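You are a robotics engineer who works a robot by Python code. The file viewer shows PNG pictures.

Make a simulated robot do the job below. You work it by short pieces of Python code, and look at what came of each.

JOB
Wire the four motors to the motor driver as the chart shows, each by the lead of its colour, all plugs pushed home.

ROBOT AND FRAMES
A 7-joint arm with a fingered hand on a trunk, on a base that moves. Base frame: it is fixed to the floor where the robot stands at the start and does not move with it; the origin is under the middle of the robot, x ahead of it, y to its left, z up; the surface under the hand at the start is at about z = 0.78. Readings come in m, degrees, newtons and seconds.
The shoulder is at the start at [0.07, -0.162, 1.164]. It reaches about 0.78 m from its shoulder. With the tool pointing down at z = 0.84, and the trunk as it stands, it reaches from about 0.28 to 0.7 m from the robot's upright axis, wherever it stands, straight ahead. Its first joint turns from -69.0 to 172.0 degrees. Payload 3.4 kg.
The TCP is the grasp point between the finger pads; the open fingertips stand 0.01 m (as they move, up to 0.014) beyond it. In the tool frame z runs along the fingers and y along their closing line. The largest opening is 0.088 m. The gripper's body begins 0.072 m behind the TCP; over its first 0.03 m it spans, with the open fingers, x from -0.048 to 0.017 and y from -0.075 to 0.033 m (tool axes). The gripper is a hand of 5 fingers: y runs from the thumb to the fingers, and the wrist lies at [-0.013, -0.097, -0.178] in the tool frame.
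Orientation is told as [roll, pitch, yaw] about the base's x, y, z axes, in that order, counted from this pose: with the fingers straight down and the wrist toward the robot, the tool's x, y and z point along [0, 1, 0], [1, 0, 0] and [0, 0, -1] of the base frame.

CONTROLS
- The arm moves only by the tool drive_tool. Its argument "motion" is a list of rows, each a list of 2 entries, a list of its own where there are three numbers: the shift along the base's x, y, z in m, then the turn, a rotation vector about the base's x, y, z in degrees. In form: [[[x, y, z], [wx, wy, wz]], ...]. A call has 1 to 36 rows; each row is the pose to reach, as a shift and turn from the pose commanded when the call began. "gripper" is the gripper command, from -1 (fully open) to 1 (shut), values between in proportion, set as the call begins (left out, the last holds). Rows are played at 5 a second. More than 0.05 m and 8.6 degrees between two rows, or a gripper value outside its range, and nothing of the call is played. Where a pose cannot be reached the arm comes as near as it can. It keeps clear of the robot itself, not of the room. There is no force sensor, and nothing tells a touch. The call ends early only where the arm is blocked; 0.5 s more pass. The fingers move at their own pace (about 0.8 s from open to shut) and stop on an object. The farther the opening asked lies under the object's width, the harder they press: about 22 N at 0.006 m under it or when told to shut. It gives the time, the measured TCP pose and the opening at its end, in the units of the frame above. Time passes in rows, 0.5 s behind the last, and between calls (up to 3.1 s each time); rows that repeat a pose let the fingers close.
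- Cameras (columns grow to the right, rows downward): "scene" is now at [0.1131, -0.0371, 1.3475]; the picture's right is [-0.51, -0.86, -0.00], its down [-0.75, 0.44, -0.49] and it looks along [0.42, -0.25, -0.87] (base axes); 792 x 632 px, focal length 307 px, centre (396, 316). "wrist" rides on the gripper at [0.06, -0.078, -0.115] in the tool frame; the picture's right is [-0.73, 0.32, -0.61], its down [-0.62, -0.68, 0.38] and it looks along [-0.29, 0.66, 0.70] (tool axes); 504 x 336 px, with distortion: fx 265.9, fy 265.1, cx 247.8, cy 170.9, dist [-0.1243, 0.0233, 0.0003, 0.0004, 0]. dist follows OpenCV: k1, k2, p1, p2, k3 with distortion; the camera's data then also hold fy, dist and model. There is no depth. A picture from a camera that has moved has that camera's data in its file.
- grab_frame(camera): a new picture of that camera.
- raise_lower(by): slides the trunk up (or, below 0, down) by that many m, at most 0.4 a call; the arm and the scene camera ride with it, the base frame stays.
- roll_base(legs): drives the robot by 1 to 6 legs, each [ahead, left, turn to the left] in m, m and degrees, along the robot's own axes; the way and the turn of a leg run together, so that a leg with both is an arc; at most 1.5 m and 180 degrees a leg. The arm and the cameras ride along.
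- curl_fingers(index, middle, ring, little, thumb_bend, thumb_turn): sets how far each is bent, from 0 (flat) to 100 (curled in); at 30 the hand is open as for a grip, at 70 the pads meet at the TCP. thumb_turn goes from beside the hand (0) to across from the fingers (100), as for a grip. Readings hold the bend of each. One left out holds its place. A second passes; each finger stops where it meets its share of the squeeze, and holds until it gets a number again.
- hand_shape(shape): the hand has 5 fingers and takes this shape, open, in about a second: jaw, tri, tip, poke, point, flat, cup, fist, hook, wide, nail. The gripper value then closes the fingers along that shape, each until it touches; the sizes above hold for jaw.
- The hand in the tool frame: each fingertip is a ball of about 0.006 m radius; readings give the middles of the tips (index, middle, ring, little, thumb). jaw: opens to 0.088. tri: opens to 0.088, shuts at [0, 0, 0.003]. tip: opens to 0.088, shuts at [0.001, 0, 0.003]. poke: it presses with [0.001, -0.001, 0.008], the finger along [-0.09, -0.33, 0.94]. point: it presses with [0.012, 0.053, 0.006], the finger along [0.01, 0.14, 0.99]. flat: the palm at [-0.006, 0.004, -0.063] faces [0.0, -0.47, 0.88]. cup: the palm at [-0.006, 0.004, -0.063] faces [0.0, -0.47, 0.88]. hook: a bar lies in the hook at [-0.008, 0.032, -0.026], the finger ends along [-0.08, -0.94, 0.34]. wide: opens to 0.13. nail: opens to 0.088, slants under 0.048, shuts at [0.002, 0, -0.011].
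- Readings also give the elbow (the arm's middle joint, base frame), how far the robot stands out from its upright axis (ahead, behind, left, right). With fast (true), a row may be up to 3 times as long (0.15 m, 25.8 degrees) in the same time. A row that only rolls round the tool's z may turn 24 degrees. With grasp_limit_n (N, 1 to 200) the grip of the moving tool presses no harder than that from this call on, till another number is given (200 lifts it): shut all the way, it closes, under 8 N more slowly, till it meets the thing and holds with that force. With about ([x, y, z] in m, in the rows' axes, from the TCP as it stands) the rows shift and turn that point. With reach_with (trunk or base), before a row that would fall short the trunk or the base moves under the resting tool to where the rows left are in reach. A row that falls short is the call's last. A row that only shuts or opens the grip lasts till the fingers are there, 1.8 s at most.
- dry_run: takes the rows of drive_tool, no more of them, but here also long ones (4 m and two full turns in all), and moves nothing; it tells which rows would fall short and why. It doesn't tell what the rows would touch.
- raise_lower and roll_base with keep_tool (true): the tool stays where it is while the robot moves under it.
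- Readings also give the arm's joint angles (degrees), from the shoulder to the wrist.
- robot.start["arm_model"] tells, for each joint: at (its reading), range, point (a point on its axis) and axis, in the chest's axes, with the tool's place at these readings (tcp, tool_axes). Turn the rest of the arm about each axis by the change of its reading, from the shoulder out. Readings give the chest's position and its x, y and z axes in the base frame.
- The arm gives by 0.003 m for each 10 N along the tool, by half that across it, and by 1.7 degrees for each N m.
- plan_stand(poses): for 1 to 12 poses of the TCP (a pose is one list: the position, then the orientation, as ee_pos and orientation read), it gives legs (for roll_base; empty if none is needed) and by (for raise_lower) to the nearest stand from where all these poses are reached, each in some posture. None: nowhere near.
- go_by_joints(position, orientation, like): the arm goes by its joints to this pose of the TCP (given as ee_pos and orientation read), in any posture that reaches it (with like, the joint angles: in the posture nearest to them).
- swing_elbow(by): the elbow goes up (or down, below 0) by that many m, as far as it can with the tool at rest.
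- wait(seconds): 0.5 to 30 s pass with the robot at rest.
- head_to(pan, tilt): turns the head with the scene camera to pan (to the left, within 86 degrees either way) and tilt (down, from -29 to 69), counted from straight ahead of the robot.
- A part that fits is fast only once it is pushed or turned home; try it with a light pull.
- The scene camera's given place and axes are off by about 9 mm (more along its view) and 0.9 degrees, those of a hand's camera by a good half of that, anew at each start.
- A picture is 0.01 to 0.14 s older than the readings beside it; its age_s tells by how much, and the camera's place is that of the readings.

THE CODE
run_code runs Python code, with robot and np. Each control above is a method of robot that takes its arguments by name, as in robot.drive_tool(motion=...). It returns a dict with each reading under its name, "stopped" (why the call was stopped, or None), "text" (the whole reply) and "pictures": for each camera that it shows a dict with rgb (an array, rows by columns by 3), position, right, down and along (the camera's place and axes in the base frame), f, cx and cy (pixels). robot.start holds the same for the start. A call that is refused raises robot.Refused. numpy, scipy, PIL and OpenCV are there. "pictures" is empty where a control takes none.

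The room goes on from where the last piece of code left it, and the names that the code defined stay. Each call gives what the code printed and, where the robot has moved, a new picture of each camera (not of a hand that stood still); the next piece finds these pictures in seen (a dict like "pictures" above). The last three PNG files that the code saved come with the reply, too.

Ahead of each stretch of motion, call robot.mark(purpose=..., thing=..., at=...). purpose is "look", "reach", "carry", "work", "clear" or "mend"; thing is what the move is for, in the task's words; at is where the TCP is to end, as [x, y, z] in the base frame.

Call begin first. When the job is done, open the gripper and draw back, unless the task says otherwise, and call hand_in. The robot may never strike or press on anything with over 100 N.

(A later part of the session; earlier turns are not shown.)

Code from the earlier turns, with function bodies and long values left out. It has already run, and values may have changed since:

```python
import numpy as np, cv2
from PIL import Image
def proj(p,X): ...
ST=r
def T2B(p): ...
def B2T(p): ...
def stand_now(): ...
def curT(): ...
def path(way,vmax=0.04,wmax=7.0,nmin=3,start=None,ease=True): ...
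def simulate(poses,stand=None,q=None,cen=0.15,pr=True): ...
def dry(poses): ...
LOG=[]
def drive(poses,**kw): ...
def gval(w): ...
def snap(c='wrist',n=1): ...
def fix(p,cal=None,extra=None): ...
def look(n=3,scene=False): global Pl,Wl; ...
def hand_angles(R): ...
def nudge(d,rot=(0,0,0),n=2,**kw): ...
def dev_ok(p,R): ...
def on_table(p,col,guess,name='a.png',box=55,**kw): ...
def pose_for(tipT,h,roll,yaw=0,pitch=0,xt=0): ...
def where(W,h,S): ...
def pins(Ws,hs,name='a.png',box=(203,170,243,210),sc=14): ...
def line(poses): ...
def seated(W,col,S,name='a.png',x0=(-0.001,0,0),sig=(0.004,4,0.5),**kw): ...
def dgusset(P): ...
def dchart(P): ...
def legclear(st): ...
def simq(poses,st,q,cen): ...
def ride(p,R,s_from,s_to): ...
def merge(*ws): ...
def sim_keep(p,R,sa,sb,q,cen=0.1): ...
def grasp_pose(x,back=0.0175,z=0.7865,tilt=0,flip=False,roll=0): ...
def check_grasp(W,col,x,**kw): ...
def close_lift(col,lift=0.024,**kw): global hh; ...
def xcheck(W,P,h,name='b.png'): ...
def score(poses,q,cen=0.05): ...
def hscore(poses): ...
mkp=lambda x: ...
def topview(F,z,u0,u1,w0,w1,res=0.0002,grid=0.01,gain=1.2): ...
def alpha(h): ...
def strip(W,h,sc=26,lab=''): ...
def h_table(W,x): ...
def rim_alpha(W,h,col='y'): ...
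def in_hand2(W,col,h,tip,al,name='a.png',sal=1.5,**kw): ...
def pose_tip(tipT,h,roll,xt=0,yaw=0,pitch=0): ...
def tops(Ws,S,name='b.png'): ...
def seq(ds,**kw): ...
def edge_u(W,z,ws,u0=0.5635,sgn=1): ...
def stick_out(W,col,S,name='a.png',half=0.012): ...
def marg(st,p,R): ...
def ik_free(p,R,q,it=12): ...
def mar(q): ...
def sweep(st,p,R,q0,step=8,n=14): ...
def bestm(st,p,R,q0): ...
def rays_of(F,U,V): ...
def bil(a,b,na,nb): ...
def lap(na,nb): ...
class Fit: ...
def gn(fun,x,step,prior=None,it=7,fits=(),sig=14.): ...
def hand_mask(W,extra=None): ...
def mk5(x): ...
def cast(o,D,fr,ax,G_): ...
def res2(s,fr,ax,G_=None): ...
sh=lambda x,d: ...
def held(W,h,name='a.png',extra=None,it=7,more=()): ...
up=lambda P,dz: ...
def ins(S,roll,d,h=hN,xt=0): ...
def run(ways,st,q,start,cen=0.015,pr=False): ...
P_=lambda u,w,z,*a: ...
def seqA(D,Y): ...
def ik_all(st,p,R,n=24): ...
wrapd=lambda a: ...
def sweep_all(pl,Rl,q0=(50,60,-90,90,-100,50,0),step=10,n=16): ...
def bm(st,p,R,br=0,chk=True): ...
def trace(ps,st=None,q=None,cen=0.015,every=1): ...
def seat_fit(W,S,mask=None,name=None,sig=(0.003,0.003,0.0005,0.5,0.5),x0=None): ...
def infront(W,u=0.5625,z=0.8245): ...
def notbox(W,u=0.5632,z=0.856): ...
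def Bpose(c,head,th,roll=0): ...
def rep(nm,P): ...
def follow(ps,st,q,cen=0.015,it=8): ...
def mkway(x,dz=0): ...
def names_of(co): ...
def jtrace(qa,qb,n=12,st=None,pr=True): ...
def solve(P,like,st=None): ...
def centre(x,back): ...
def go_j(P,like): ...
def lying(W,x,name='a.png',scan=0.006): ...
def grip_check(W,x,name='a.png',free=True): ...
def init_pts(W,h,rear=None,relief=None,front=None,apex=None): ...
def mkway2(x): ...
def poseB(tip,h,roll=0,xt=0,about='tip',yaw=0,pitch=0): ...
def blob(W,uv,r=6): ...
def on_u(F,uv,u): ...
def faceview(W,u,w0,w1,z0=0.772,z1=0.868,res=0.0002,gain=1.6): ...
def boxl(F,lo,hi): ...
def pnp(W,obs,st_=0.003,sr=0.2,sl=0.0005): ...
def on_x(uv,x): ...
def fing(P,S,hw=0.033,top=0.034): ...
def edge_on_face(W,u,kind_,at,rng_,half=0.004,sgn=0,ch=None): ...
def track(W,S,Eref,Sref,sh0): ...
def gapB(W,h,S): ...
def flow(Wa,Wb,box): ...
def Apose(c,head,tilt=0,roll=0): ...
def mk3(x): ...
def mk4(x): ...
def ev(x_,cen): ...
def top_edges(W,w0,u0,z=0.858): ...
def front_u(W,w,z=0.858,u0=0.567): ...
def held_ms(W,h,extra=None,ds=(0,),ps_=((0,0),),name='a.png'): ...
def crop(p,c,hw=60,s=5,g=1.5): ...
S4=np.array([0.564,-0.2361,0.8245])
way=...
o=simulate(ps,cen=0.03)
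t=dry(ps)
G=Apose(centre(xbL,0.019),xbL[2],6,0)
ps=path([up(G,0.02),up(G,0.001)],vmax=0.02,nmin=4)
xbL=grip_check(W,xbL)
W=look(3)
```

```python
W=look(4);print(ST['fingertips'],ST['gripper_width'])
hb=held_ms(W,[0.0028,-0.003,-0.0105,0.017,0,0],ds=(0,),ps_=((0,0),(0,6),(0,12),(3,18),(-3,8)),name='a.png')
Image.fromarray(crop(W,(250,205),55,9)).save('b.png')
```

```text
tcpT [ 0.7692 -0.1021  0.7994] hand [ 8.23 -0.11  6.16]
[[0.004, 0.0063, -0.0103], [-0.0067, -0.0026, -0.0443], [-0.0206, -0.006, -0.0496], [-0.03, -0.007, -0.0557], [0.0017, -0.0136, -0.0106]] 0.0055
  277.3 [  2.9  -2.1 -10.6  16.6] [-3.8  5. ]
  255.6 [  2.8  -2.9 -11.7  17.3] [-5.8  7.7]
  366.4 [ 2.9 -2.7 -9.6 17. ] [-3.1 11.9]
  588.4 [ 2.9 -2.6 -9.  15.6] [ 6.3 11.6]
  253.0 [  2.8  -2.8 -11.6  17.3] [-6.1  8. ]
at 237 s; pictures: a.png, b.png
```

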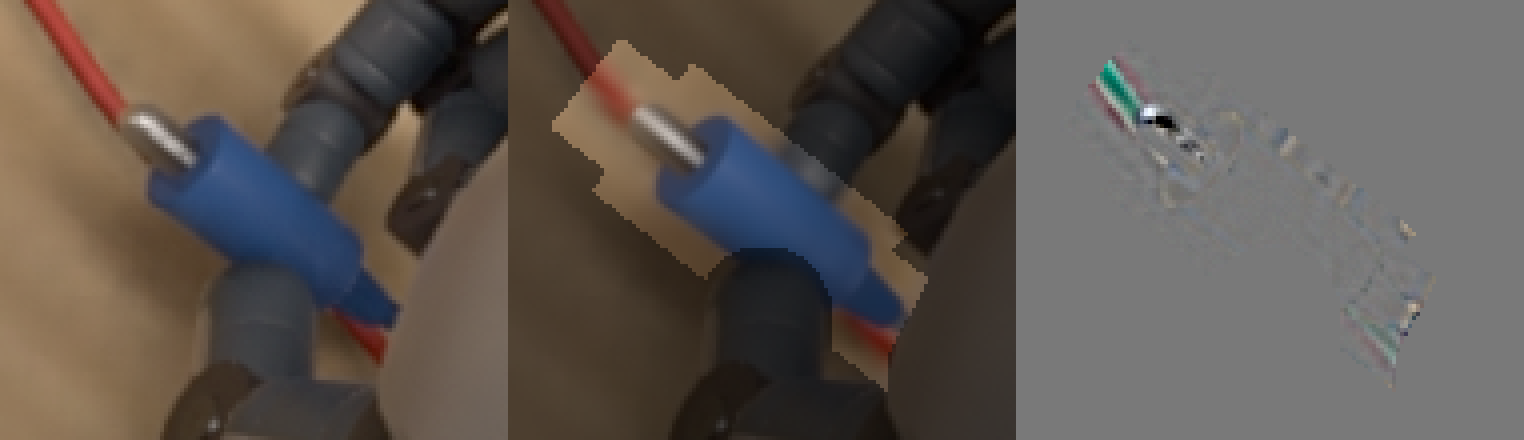

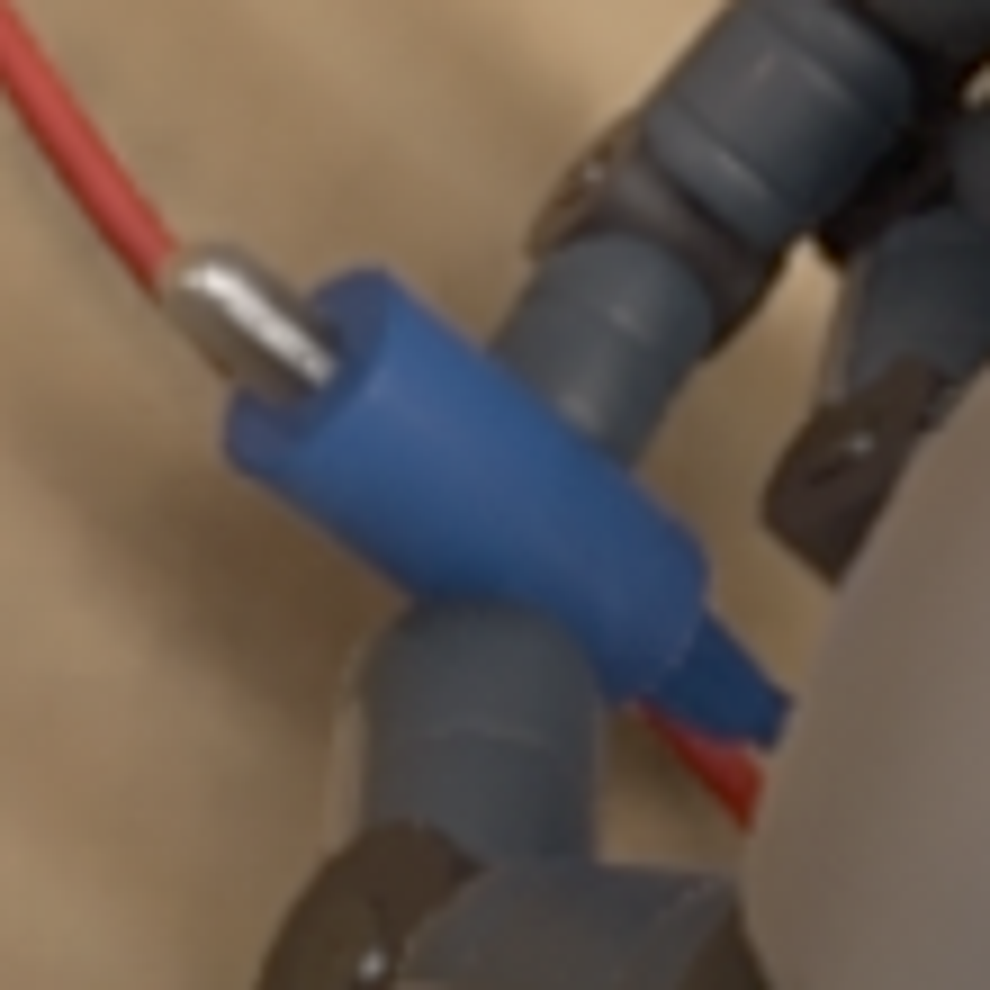

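```python
for hh in (hb,hb+[0,0,0,0,0,7]):
  for roll in (30,38,45,52):
    print(hh[5].round(),roll,[dev_ok(*pose_for(S4+[d,0,0],hh,roll,xt=xt))['dev'] for d,xt in((0,0),(0.004,0),(0.0085,0),(0.0085,8),(0.0085,15))],dev_ok(*pose_for(S4,hh,roll))['table'],[round(bm(stand_now(),*pose_for(S4+[d,0,0],hh,roll),br=1)[0]) for d in (-0.04,0.0085)])
```

```text
8.0 30 [0.011, 0.009, 0.006, 0.007, 0.008] 0.023 [21, 22]
8.0 38 [0.014, 0.011, 0.006, 0.007, 0.008] 0.02 [25, 27]
8.0 45 [0.015, 0.011, 0.006, 0.007, 0.008] 0.018 [29, 31]
8.0 52 [0.015, 0.011, 0.006, 0.007, 0.008] 0.016 [28, 36]
15.0 30 [0.006, 0.005, 0.004, 0.007, 0.007] 0.023 [23, 23]
15.0 38 [0.01, 0.009, 0.006, 0.007, 0.007] 0.02 [26, 27]
15.0 45 [0.012, 0.009, 0.006, 0.007, 0.007] 0.018 [31, 31]
15.0 52 [0.011, 0.009, 0.006, 0.007, 0.007] 0.016 [32, 37]
at 237 s; pictures: none, as the robot has not moved
```

```python
Pre=pose_for(S4+[-0.04,0,0.001],hb,42)
print(Pre[0],hand_angles(Pre[1]))
way=[P_(0.76,-0.125,0.855,4,2,5),P_(0.695,-0.235,0.90,-22,12,2),P_(0.61,-0.30,0.905,-50,26,-2),P_(0.525,-0.30,0.875,-72,37,-6),(Pre[0]+[-0.012,-0.02,0.014],Pre[1]),Pre]
ps=path(way,vmax=0.035,wmax=7);q1=trace(ps,cen=0.03,every=1);dry(ps)
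```

```text
[ 0.4935 -0.2305  0.8157] [-89.142   42.0755 -10.0561]
0 [ 0.768 -0.107  0.817] [71, 15, -119, 54, -136, 42, -77] m28 e0.000 arm ch153 dev83 self44 | hand ch175 dev75 tab40 wall91
1 [ 0.763 -0.119  0.847] [75, 20, -117, 65, -136, 49, -75] m28 e0.000 arm ch156 dev113 self53 | hand ch167 dev80 tab70 wall96
2 [ 0.754 -0.137  0.865] [77, 24, -115, 73, -134, 56, -72] m25 e0.000 arm ch154 dev132 self60 | hand ch164 dev78 tab87 wall103
3 [ 0.741 -0.164  0.879] [79, 29, -114, 81, -132, 62, -68] m19 e0.000 arm ch152 dev149 self67 | hand ch162 dev73 tab100 wall115
4 [ 0.724 -0.194  0.891] [81, 34, -114, 90, -130, 67, -62] m14 e0.000 arm ch153 dev162 self74 | hand ch163 dev67 tab110 wall131
5 [ 0.706 -0.222  0.898] [82, 38, -115, 96, -127, 71, -56] m10 e0.000 arm ch155 dev172 self80 | hand ch165 dev61 tab117 wall148
6 [ 0.689 -0.242  0.901] [83, 41, -116, 101, -124, 74, -51] m7 e0.000 arm ch158 dev179 self84 | hand ch168 dev59 tab118 wall164
7 [ 0.672 -0.261  0.902] [84, 44, -116, 105, -122, 74, -46] m7 e0.000 arm ch166 dev186 self89 | hand ch176 dev62 tab119 wall179
8 [ 0.654 -0.279  0.904] [84, 48, -117, 109, -119, 74, -41] m7 e0.000 arm ch174 dev193 self93 | hand ch184 dev57 tab119 wall195
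9 [ 0.635 -0.293  0.905] [84, 50, -117, 113, -116, 74, -37] m7 e0.000 arm ch180 dev188 self97 | hand ch190 dev56 tab118 wall213
10 [ 0.616 -0.3    0.905] [84, 52, -117, 116, -114, 74, -31] m7 e0.000 arm ch182 dev186 self99 | hand ch192 dev52 tab117 wall233
11 [ 0.593 -0.3    0.903] [83, 54, -117, 119, -113, 73, -24] m8 e0.000 arm ch180 dev182 self101 | hand ch190 dev48 tab114 wall245
12 [ 0.567 -0.3    0.895] [80, 55, -116, 122, -114, 71, -17] m10 e0.000 arm ch175 dev172 self102 | hand ch185 dev46 tab104 wall261
13 [ 0.541 -0.3    0.884] [76, 56, -115, 125, -116, 68, -9] m13 e0.000 arm ch173 dev160 self103 | hand ch183 dev42 tab92 wall277
14 [ 0.522 -0.3    0.873] [71, 56, -114, 126, -119, 66, -2] m15 e0.000 arm ch174 dev148 self104 | hand ch184 dev41 tab79 wall288
15 [ 0.504 -0.291  0.861] [67, 55, -112, 126, -121, 64, 6] m17 e0.000 arm ch167 dev141 self102 | hand ch177 dev54 tab67 wall300
16 [ 0.49  -0.275  0.848] [62, 52, -110, 125, -123, 63, 14] m18 e0.000 arm ch153 dev137 self97 | hand ch163 dev65 tab53 wall310
17 [ 0.482 -0.256  0.834] [58, 49, -108, 122, -125, 61, 20] m20 e0.000 arm ch139 dev129 self92 | hand ch149 dev68 tab38 wall314
18 [ 0.487 -0.24   0.822] [57, 46, -106, 118, -124, 60, 20] m21 e0.000 arm ch128 dev121 self88 | hand ch138 dev58 tab26 wall309
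19 [ 0.493 -0.23   0.816] [57, 44, -106, 114, -122, 60, 19] m21 e0.000 arm ch122 dev112 self85 | hand ch132 dev48 tab20 wall302
dry: every row is in reach
at 237 s; pictures: scene, wrist
```

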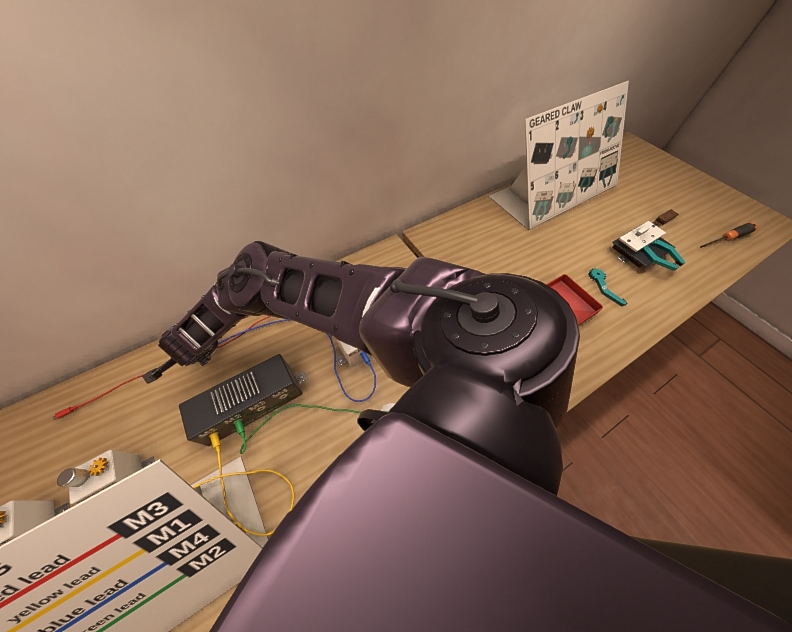

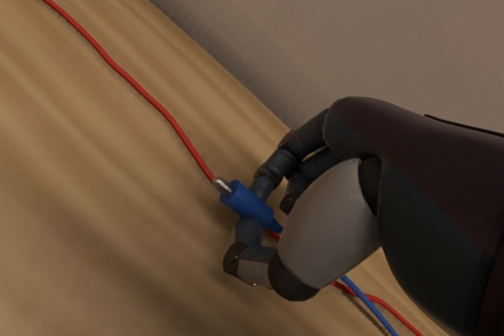

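```python
drive(ps,gripper=1.0,grasp_limit_n=10)
W=look(3,True);print(ST['fingertips'])
hb2=held_ms(W,hb,ps_=((0,0),(0,8),(0,-8)),name='a.png')
where(W,hb2,S4)
Image.fromarray(faceview(W,0.564,-0.275,-0.165,res=0.0001)).save('b.png')
```

```text
t 241.5 stop None T [ 0.4929 -0.2288  0.8166] ori [-13.6, 41.4, -90.9] w 0.0038 q [61.0, 42.5, -110.4, 114.8, -121.2, 57.5, 21.2] elbT [ 0.594 -0.494  1.136] base [0.2121, -0.3075, 38.1] chest 1.2631
tcpT [ 0.492  -0.229   0.8152] hand [-89.14  42.31 -10.13]
[[0.0031, 0.0061, -0.0083], [-0.0077, -0.0017, -0.0499], [-0.0212, -0.0036, -0.0557], [-0.0315, -0.0055, -0.0591], [0.0024, -0.0142, -0.0121]]
  207.0 [  2.8  -2.7 -12.1  17.3] [-4.5  2.4]
  632.2 [ 2.8 -1.6 -8.9 15.5] [-1.9  9.4]
  204.3 [  2.8  -2.8 -12.1  17.4] [-4.5  2.2]
tip-S mm [-41.6   2.3  -1.7] yaw 2.7 pitch -5.5
at 242 s; pictures: scene, wrist, a.png, b.png
```

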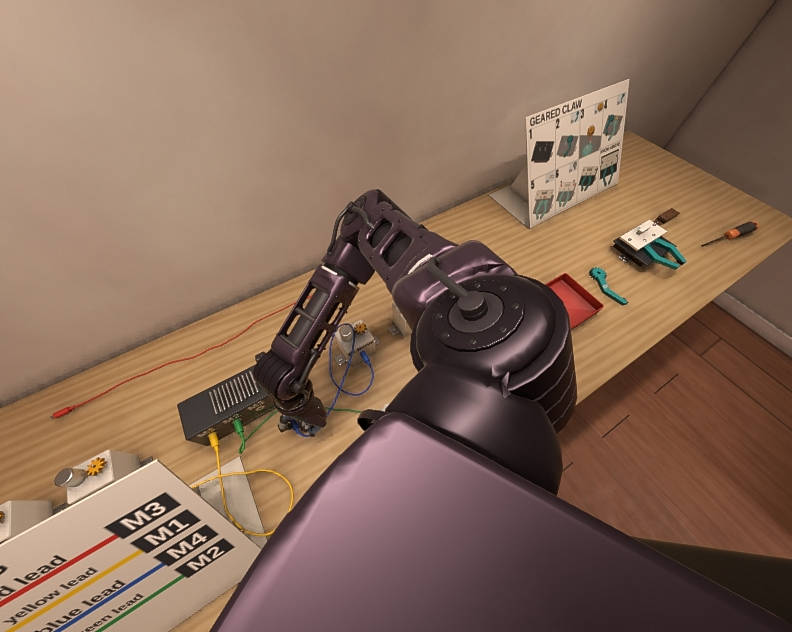

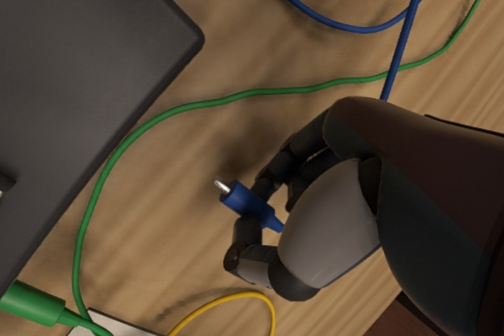

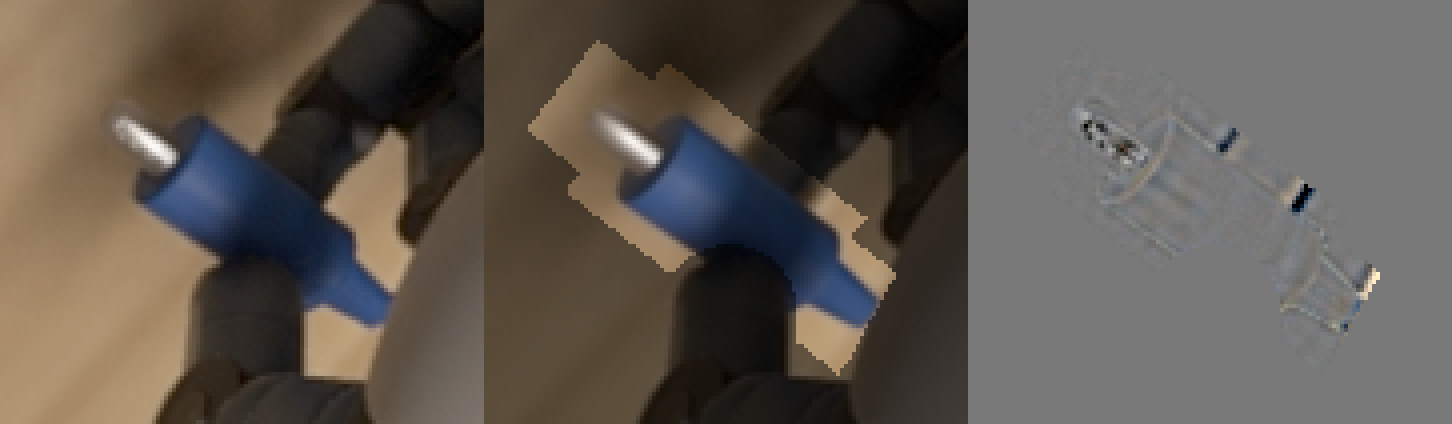

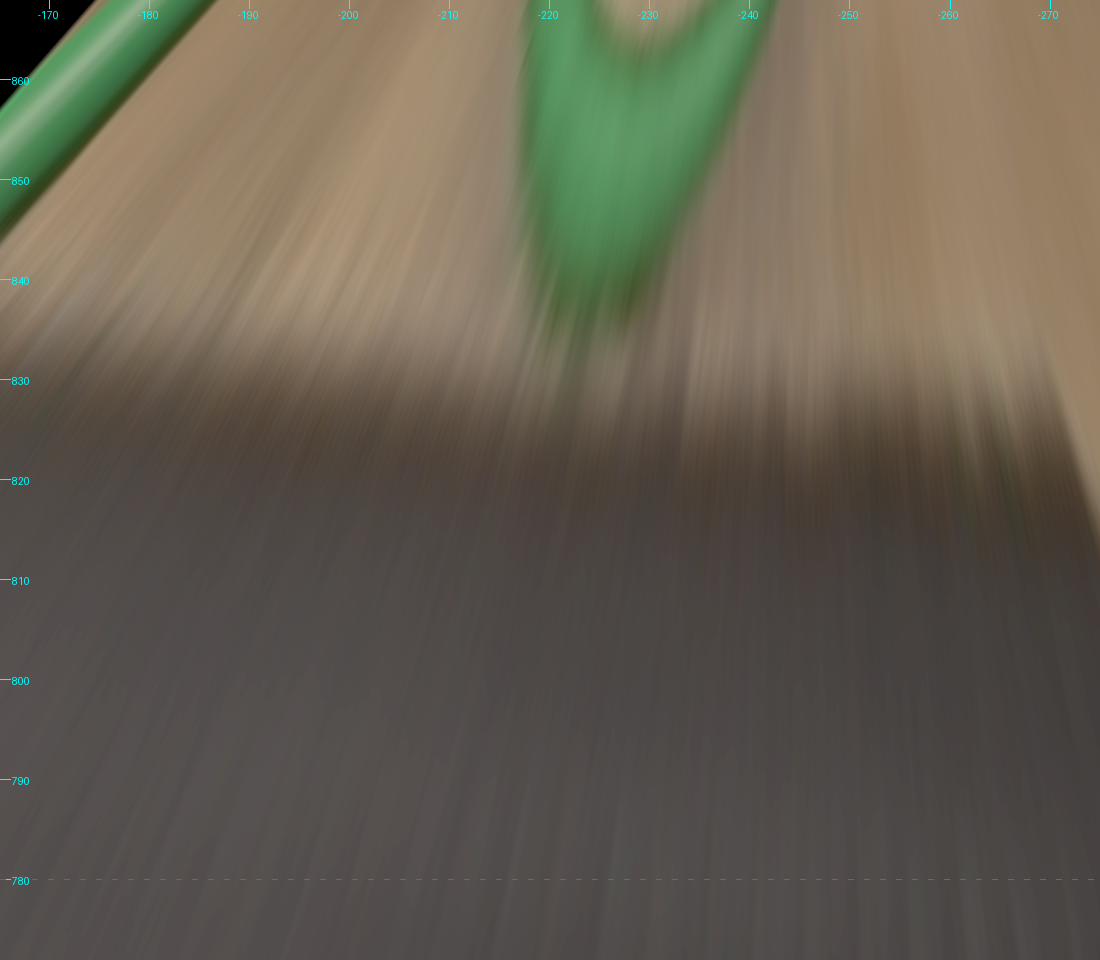

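```python
P=snap('scene',5)
Image.fromarray(crop(P,(335,370),80,7,1.2)).save('a.png')
Image.fromarray(W['rgb']).resize((1512,1008),Image.LANCZOS).save('b.png')
```

```text
at 242 s; pictures: a.png, b.png
```

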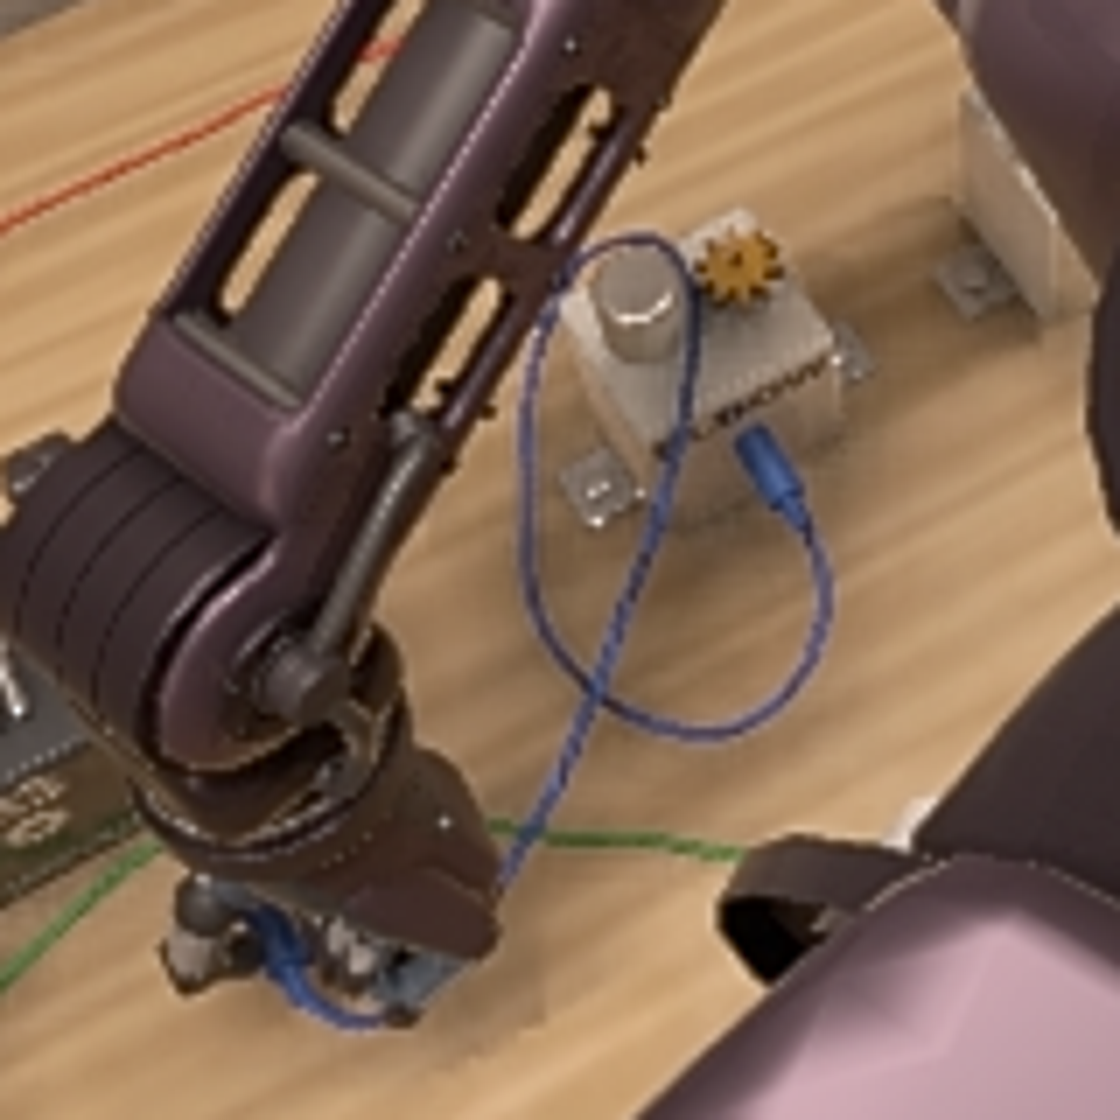

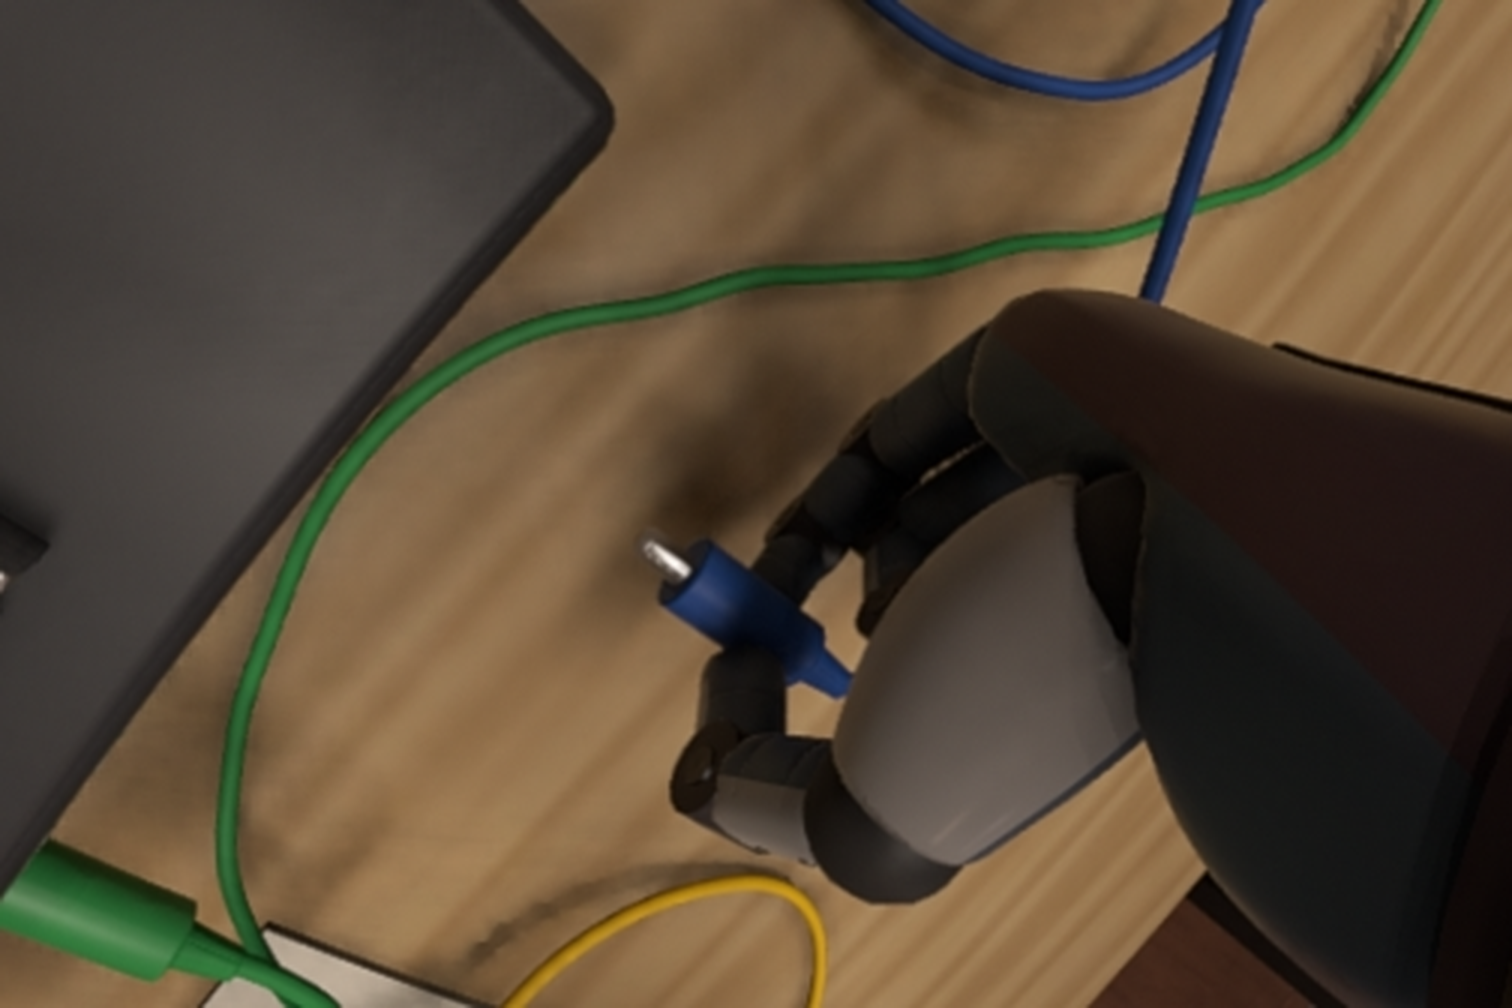

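```python
W4=W
print(B2T(fix(W)['position']))
for i,(c,p) in enumerate(LOG):
    if c=='wrist':
        F=fix(p);cp=B2T(F['position']);uv=proj(F,T2B(S4));d=(T2B(S4)-F['position'])@F['along']
        if cp[0]<0.56 and d>0 and 0<uv[0]<504 and 0<uv[1]<336:print(i,cp.round(3),uv.round())
```

```text
[ 0.5705 -0.2458  0.9345]
0 [0.199 0.074 1.009] [378. 175.]
2 [0.21  0.066 0.908] [459. 149.]
3 [0.211 0.065 0.905] [461. 147.]
8 [0.173 0.031 0.915] [438. 173.]
9 [0.175 0.028 0.884] [458. 164.]
10 [0.175 0.028 0.883] [458. 164.]
11 [0.175 0.026 0.908] [441. 169.]
12 [0.175 0.026 0.908] [441. 169.]
13 [0.179 0.019 0.919] [432. 170.]
18 [ 0.465 -0.234  0.961] [110.  27.]
75 [ 0.407 -0.672  0.929] [312.  49.]
77 [ 0.444 -0.657  0.875] [286.  52.]
78 [ 0.446 -0.655  0.873] [283.  43.]
79 [ 0.452 -0.654  0.87 ] [284.  40.]
80 [ 0.447 -0.651  0.854] [277.  28.]
81 [ 0.449 -0.65   0.854] [278.  26.]
82 [ 0.45  -0.65   0.854] [277.  27.]
83 [ 0.447 -0.646  0.839] [275.  16.]
at 242 s; pictures: none, as the robot has not moved
```

```python
ims=[faceview(LOG[i][1],0.564,-0.285,-0.115,res=0.00015,gain=1.8) for i in (18,)]
ims.append(faceview(P,0.564,-0.285,-0.115,res=0.00015,gain=1.8))
Image.fromarray(np.vstack(ims)).save('a.png')
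Image.fromarray(topview(fix(W),0.857,0.52,0.62,-0.29,-0.13,res=0.00012,gain=1.6)).save('b.png')
Image.fromarray(faceview(LOG[69][1],0.564,-0.285,-0.045,res=0.00016,gain=1.8)).save('c.png')
x=seat_fit(W,[0.564,-0.1404,0.8245],mask=infront(W,0.5615))
```

```text
front-S mm [ 0.7  1.4 -0.8] yaw -0.5 pitch 0.2 sd [0.1 0.4 0.4] rms 2.00
at 242 s; pictures: a.png, b.png, c.png
```

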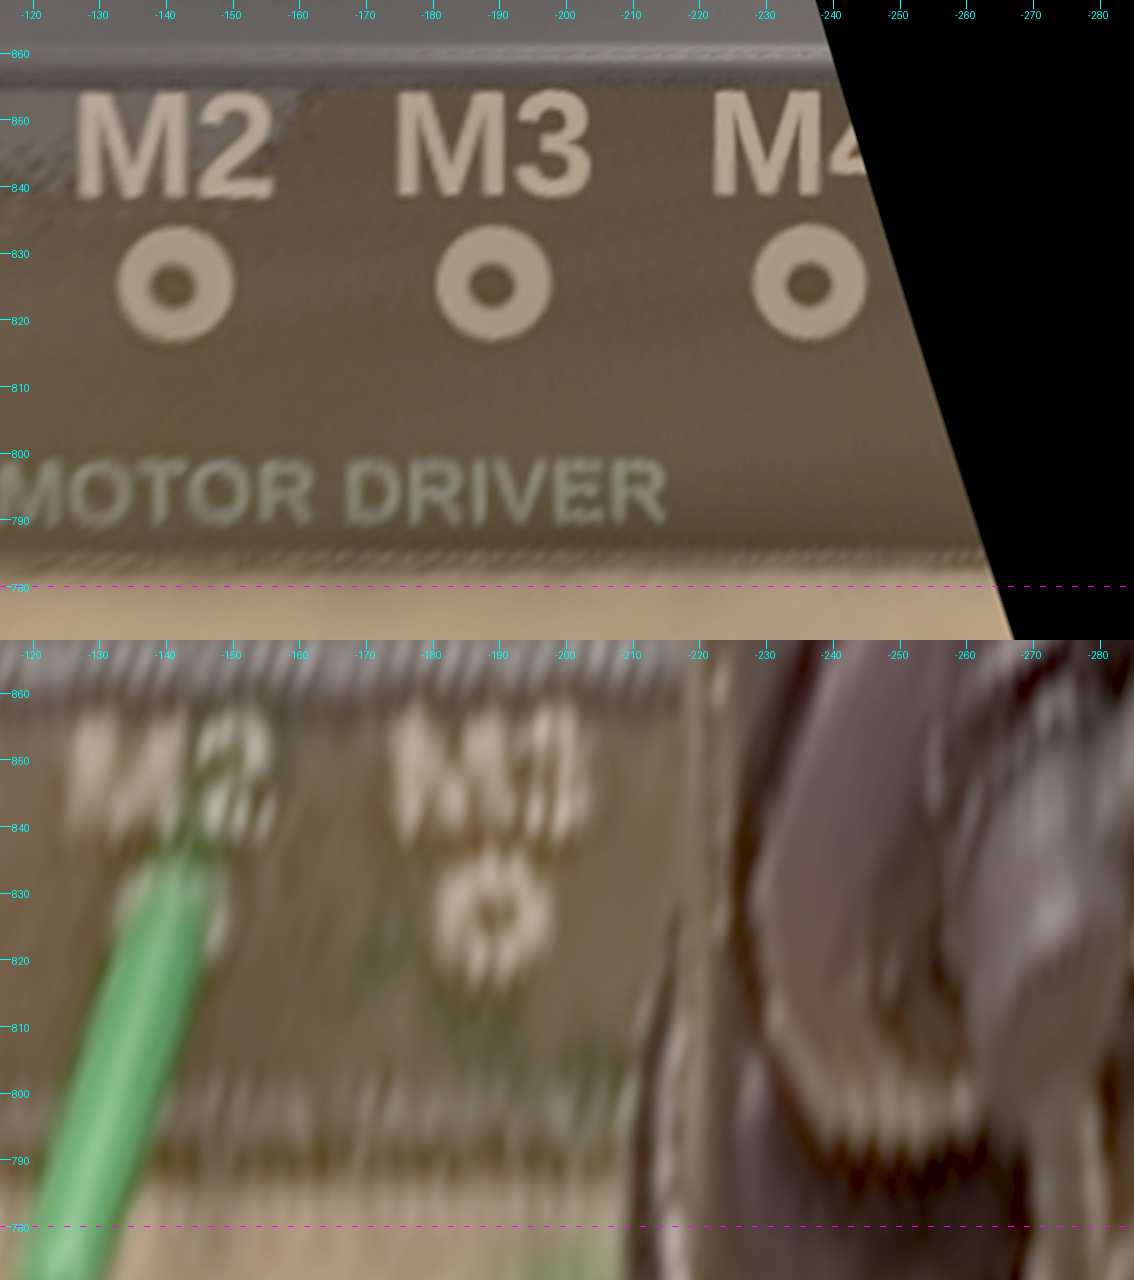

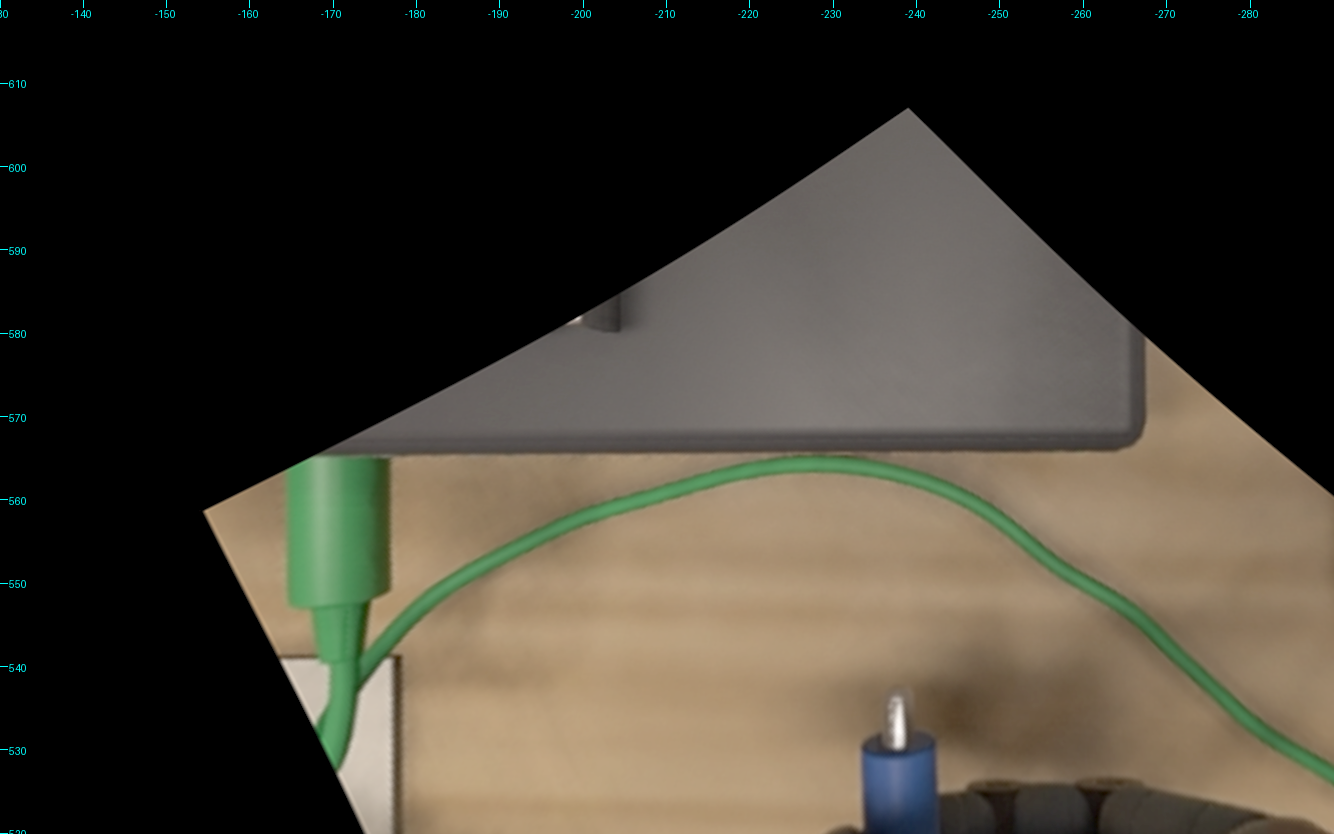

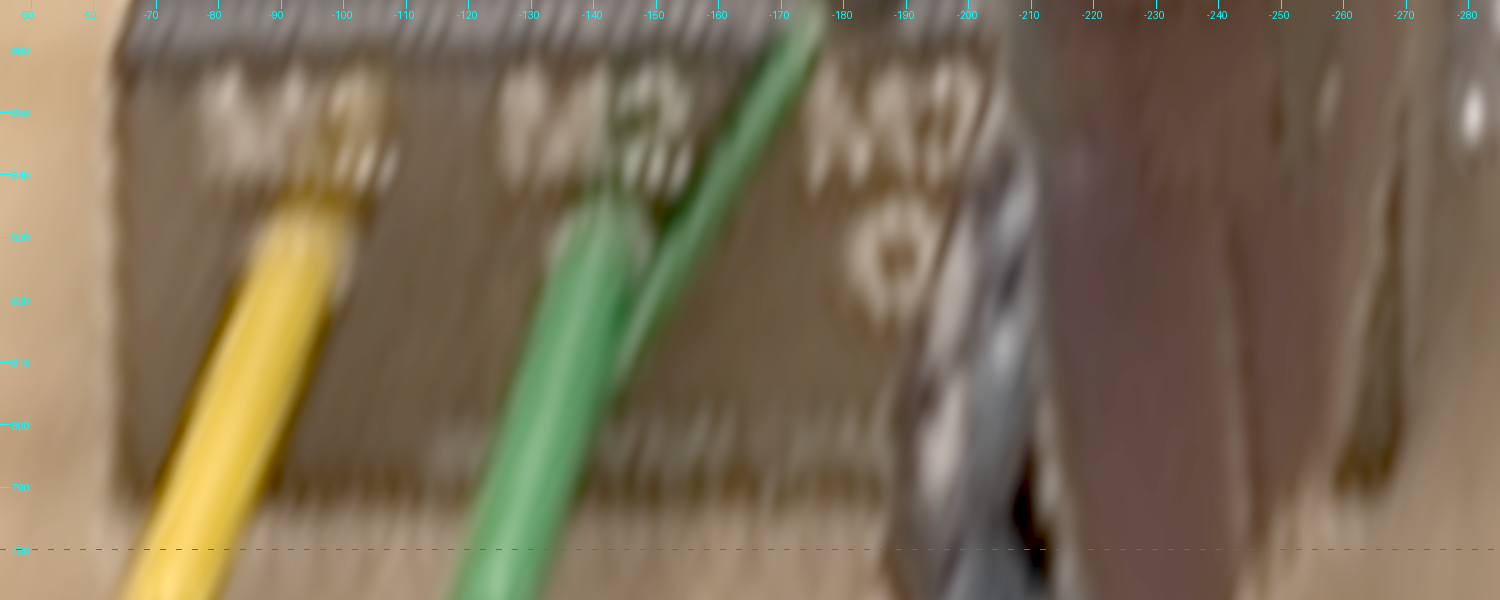

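```python
S4f=np.array([0.5657,-0.2354,0.8238])
Pa=pose_for(S4f+[-0.008,0,0],hb2,42);print(Pa[0],hand_angles(Pa[1]),dev_ok(*Pa))
ps=path([Pa],vmax=0.014,nmin=4);drive(ps)
W=look(3);print(ST['fingertips'])
print('face',front_u(W,(-0.26,-0.25),z=0.855,u0=0.565))
hb3=held_ms(W,hb2,ps_=((0,0),(0,4),(0,-4)),extra=infront(W,0.5635,0.857),name='a.png')
where(W,hb3,S4f)
Image.fromarray(topview(fix(W),0.856,0.52,0.62,-0.29,-0.16,res=0.00012,gain=1.6)).save('b.png')
```

```text
[ 0.5284 -0.2293  0.8132] [-91.8546  41.9254  -4.6078] {'chart': 0.135, 'table': 0.018, 'wall': 0.281, 'dev': 0.023}
t 242.9 stop None T [ 0.5301 -0.2319  0.8136] ori [-6.2, 41.4, -88.8] w 0.0038 q [61.7, 43.2, -109.6, 112.2, -124.5, 58.8, 22.7] elbT [ 0.593 -0.497  1.137] base [0.2121, -0.3075, 38.1] chest 1.2631
tcpT [ 0.5301 -0.2315  0.8136] hand [-92.02  41.68  -4.7 ]
[[0.0031, 0.0061, -0.0083], [-0.0077, -0.0017, -0.0499], [-0.0212, -0.0036, -0.0557], [-0.0315, -0.0055, -0.0591], [0.0024, -0.0142, -0.0121]]
face 0.5682844354724439
  110.7 [  2.7  -2.5 -11.8  17.1] [-3.9  3.8]
  111.6 [  2.8  -2.5 -11.8  17. ] [-3.9  3.8]
  118.2 [  2.7  -1.9 -10.9  16.4] [-3.1  2.5]
tip-S mm [-6.7 -3.   0.4] yaw -1.7 pitch 0.7
at 243 s; pictures: scene, wrist, a.png, b.png
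```

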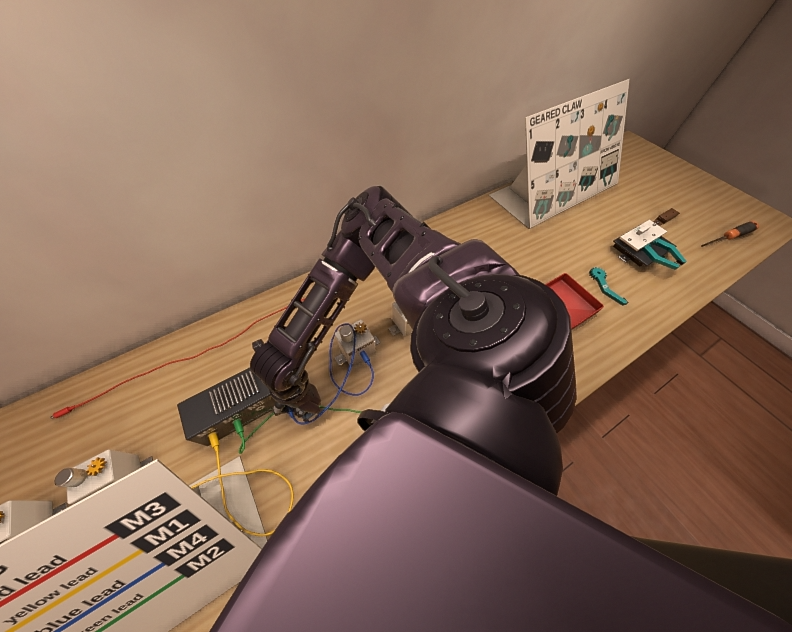

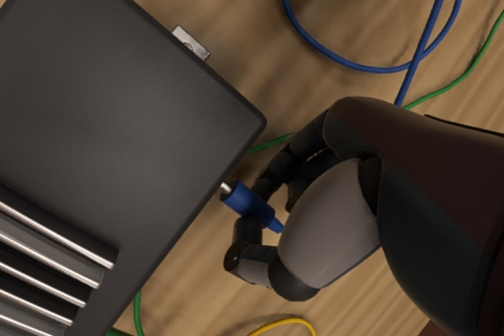

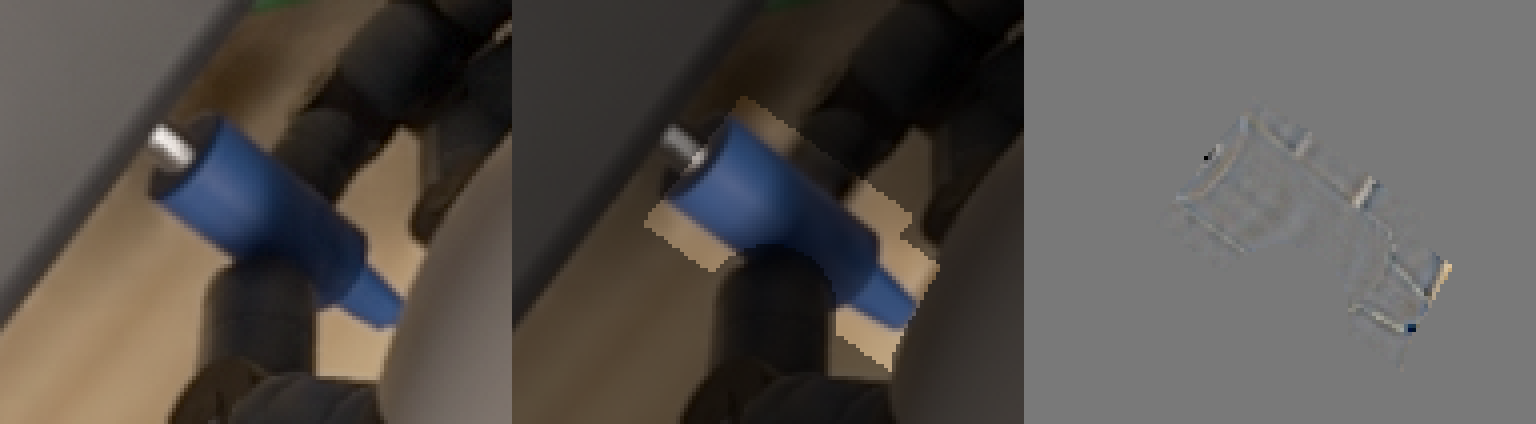

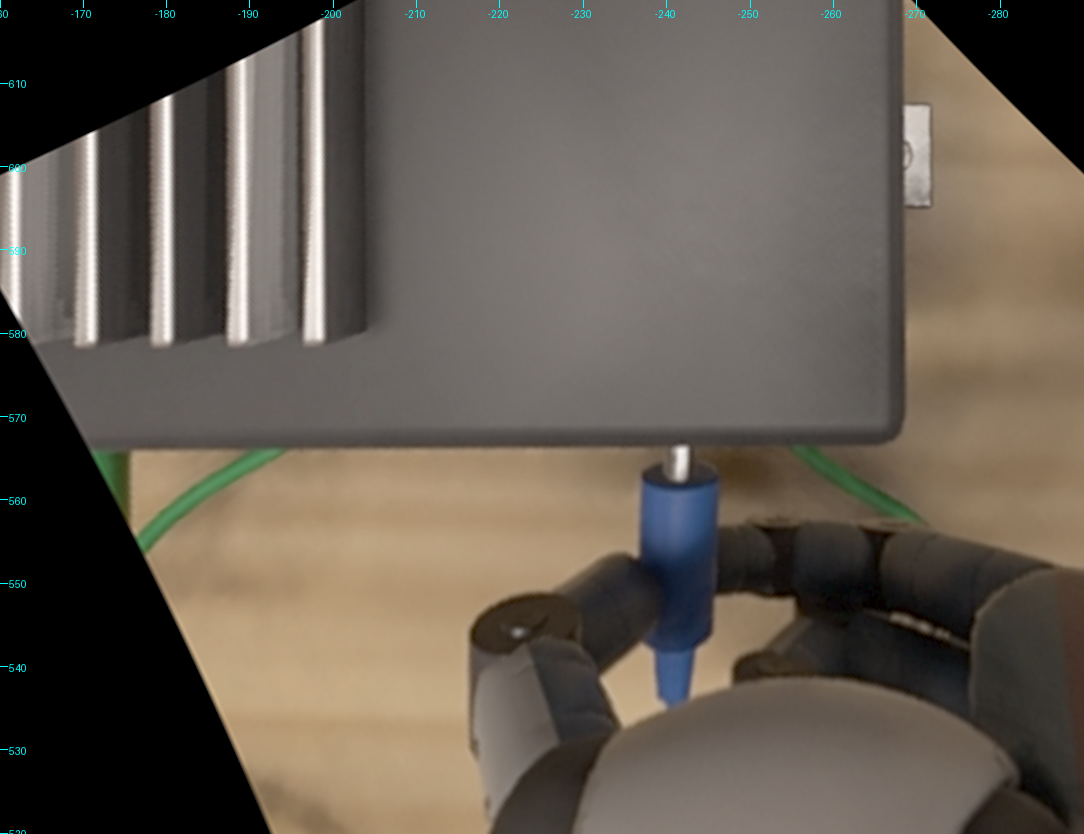

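```python
S4g=np.array([0.5665,-0.2361,0.8247])
robot.mark(purpose="work",thing="blue lead's plug into socket M4",at=list(map(float,T2B(pose_for(S4g+[0.0085,0,0],hb3,42)[0]))))
ps=[pose_for(S4g+[d/1000,0,0],hb3,42) for d in (-5,-3,-1,1,3,5)]
print(ps[-1][0]-curT()[0],dev_ok(*ps[-1]))
drive(ps,gripper=1.0,grasp_limit_n=12);cmd=ps[-1]
W=look(3);print(ST['fingertips'],'short',(cmd[0]-curT()[0])*1000)
hb4=held_ms(W,hb3,ps_=((0,0),(0,4),(0,-4)),extra=infront(W,0.5635,0.857),name='a.png')
where(W,hb4,S4g)
Image.fromarray(topview(fix(W),0.856,0.52,0.62,-0.29,-0.16,res=0.00012,gain=1.6)).save('b.png')
```

```text
[0.0122 0.0015 0.0009] {'chart': 0.142, 'table': 0.019, 'wall': 0.265, 'dev': 0.009}
t 244.4 stop None T [ 0.5397 -0.2287  0.814 ] ori [-7.0, 41.8, -87.9] w 0.0035 q [62.6, 43.3, -109.5, 110.1, -121.5, 57.5, 18.1] elbT [ 0.597 -0.498  1.144] base [0.212, -0.3075, 38.1] chest 1.2623
tcpT [ 0.5375 -0.2301  0.8139] hand [-90.55  41.9   -5.4 ]
[[0.0036, 0.005, -0.0087], [-0.0077, -0.0017, -0.0499], [-0.0212, -0.0036, -0.0557], [-0.0315, -0.0055, -0.0591], [0.0024, -0.0142, -0.0121]] short [4.7483 0.0507 0.6839]
  85.9 [  3.   -2.5 -11.9  15.5] [-4.5  5.4]
  86.2 [  3.   -2.4 -11.7  15.4] [-4.4  5.2]
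  85.7 [  3.   -2.4 -11.9  15.5] [-4.3  5.1]
tip-S mm [-1.1 -0.5 -0.2] yaw -0.7 pitch 1.3
at 244 s; pictures: scene, wrist, a.png, b.png
```

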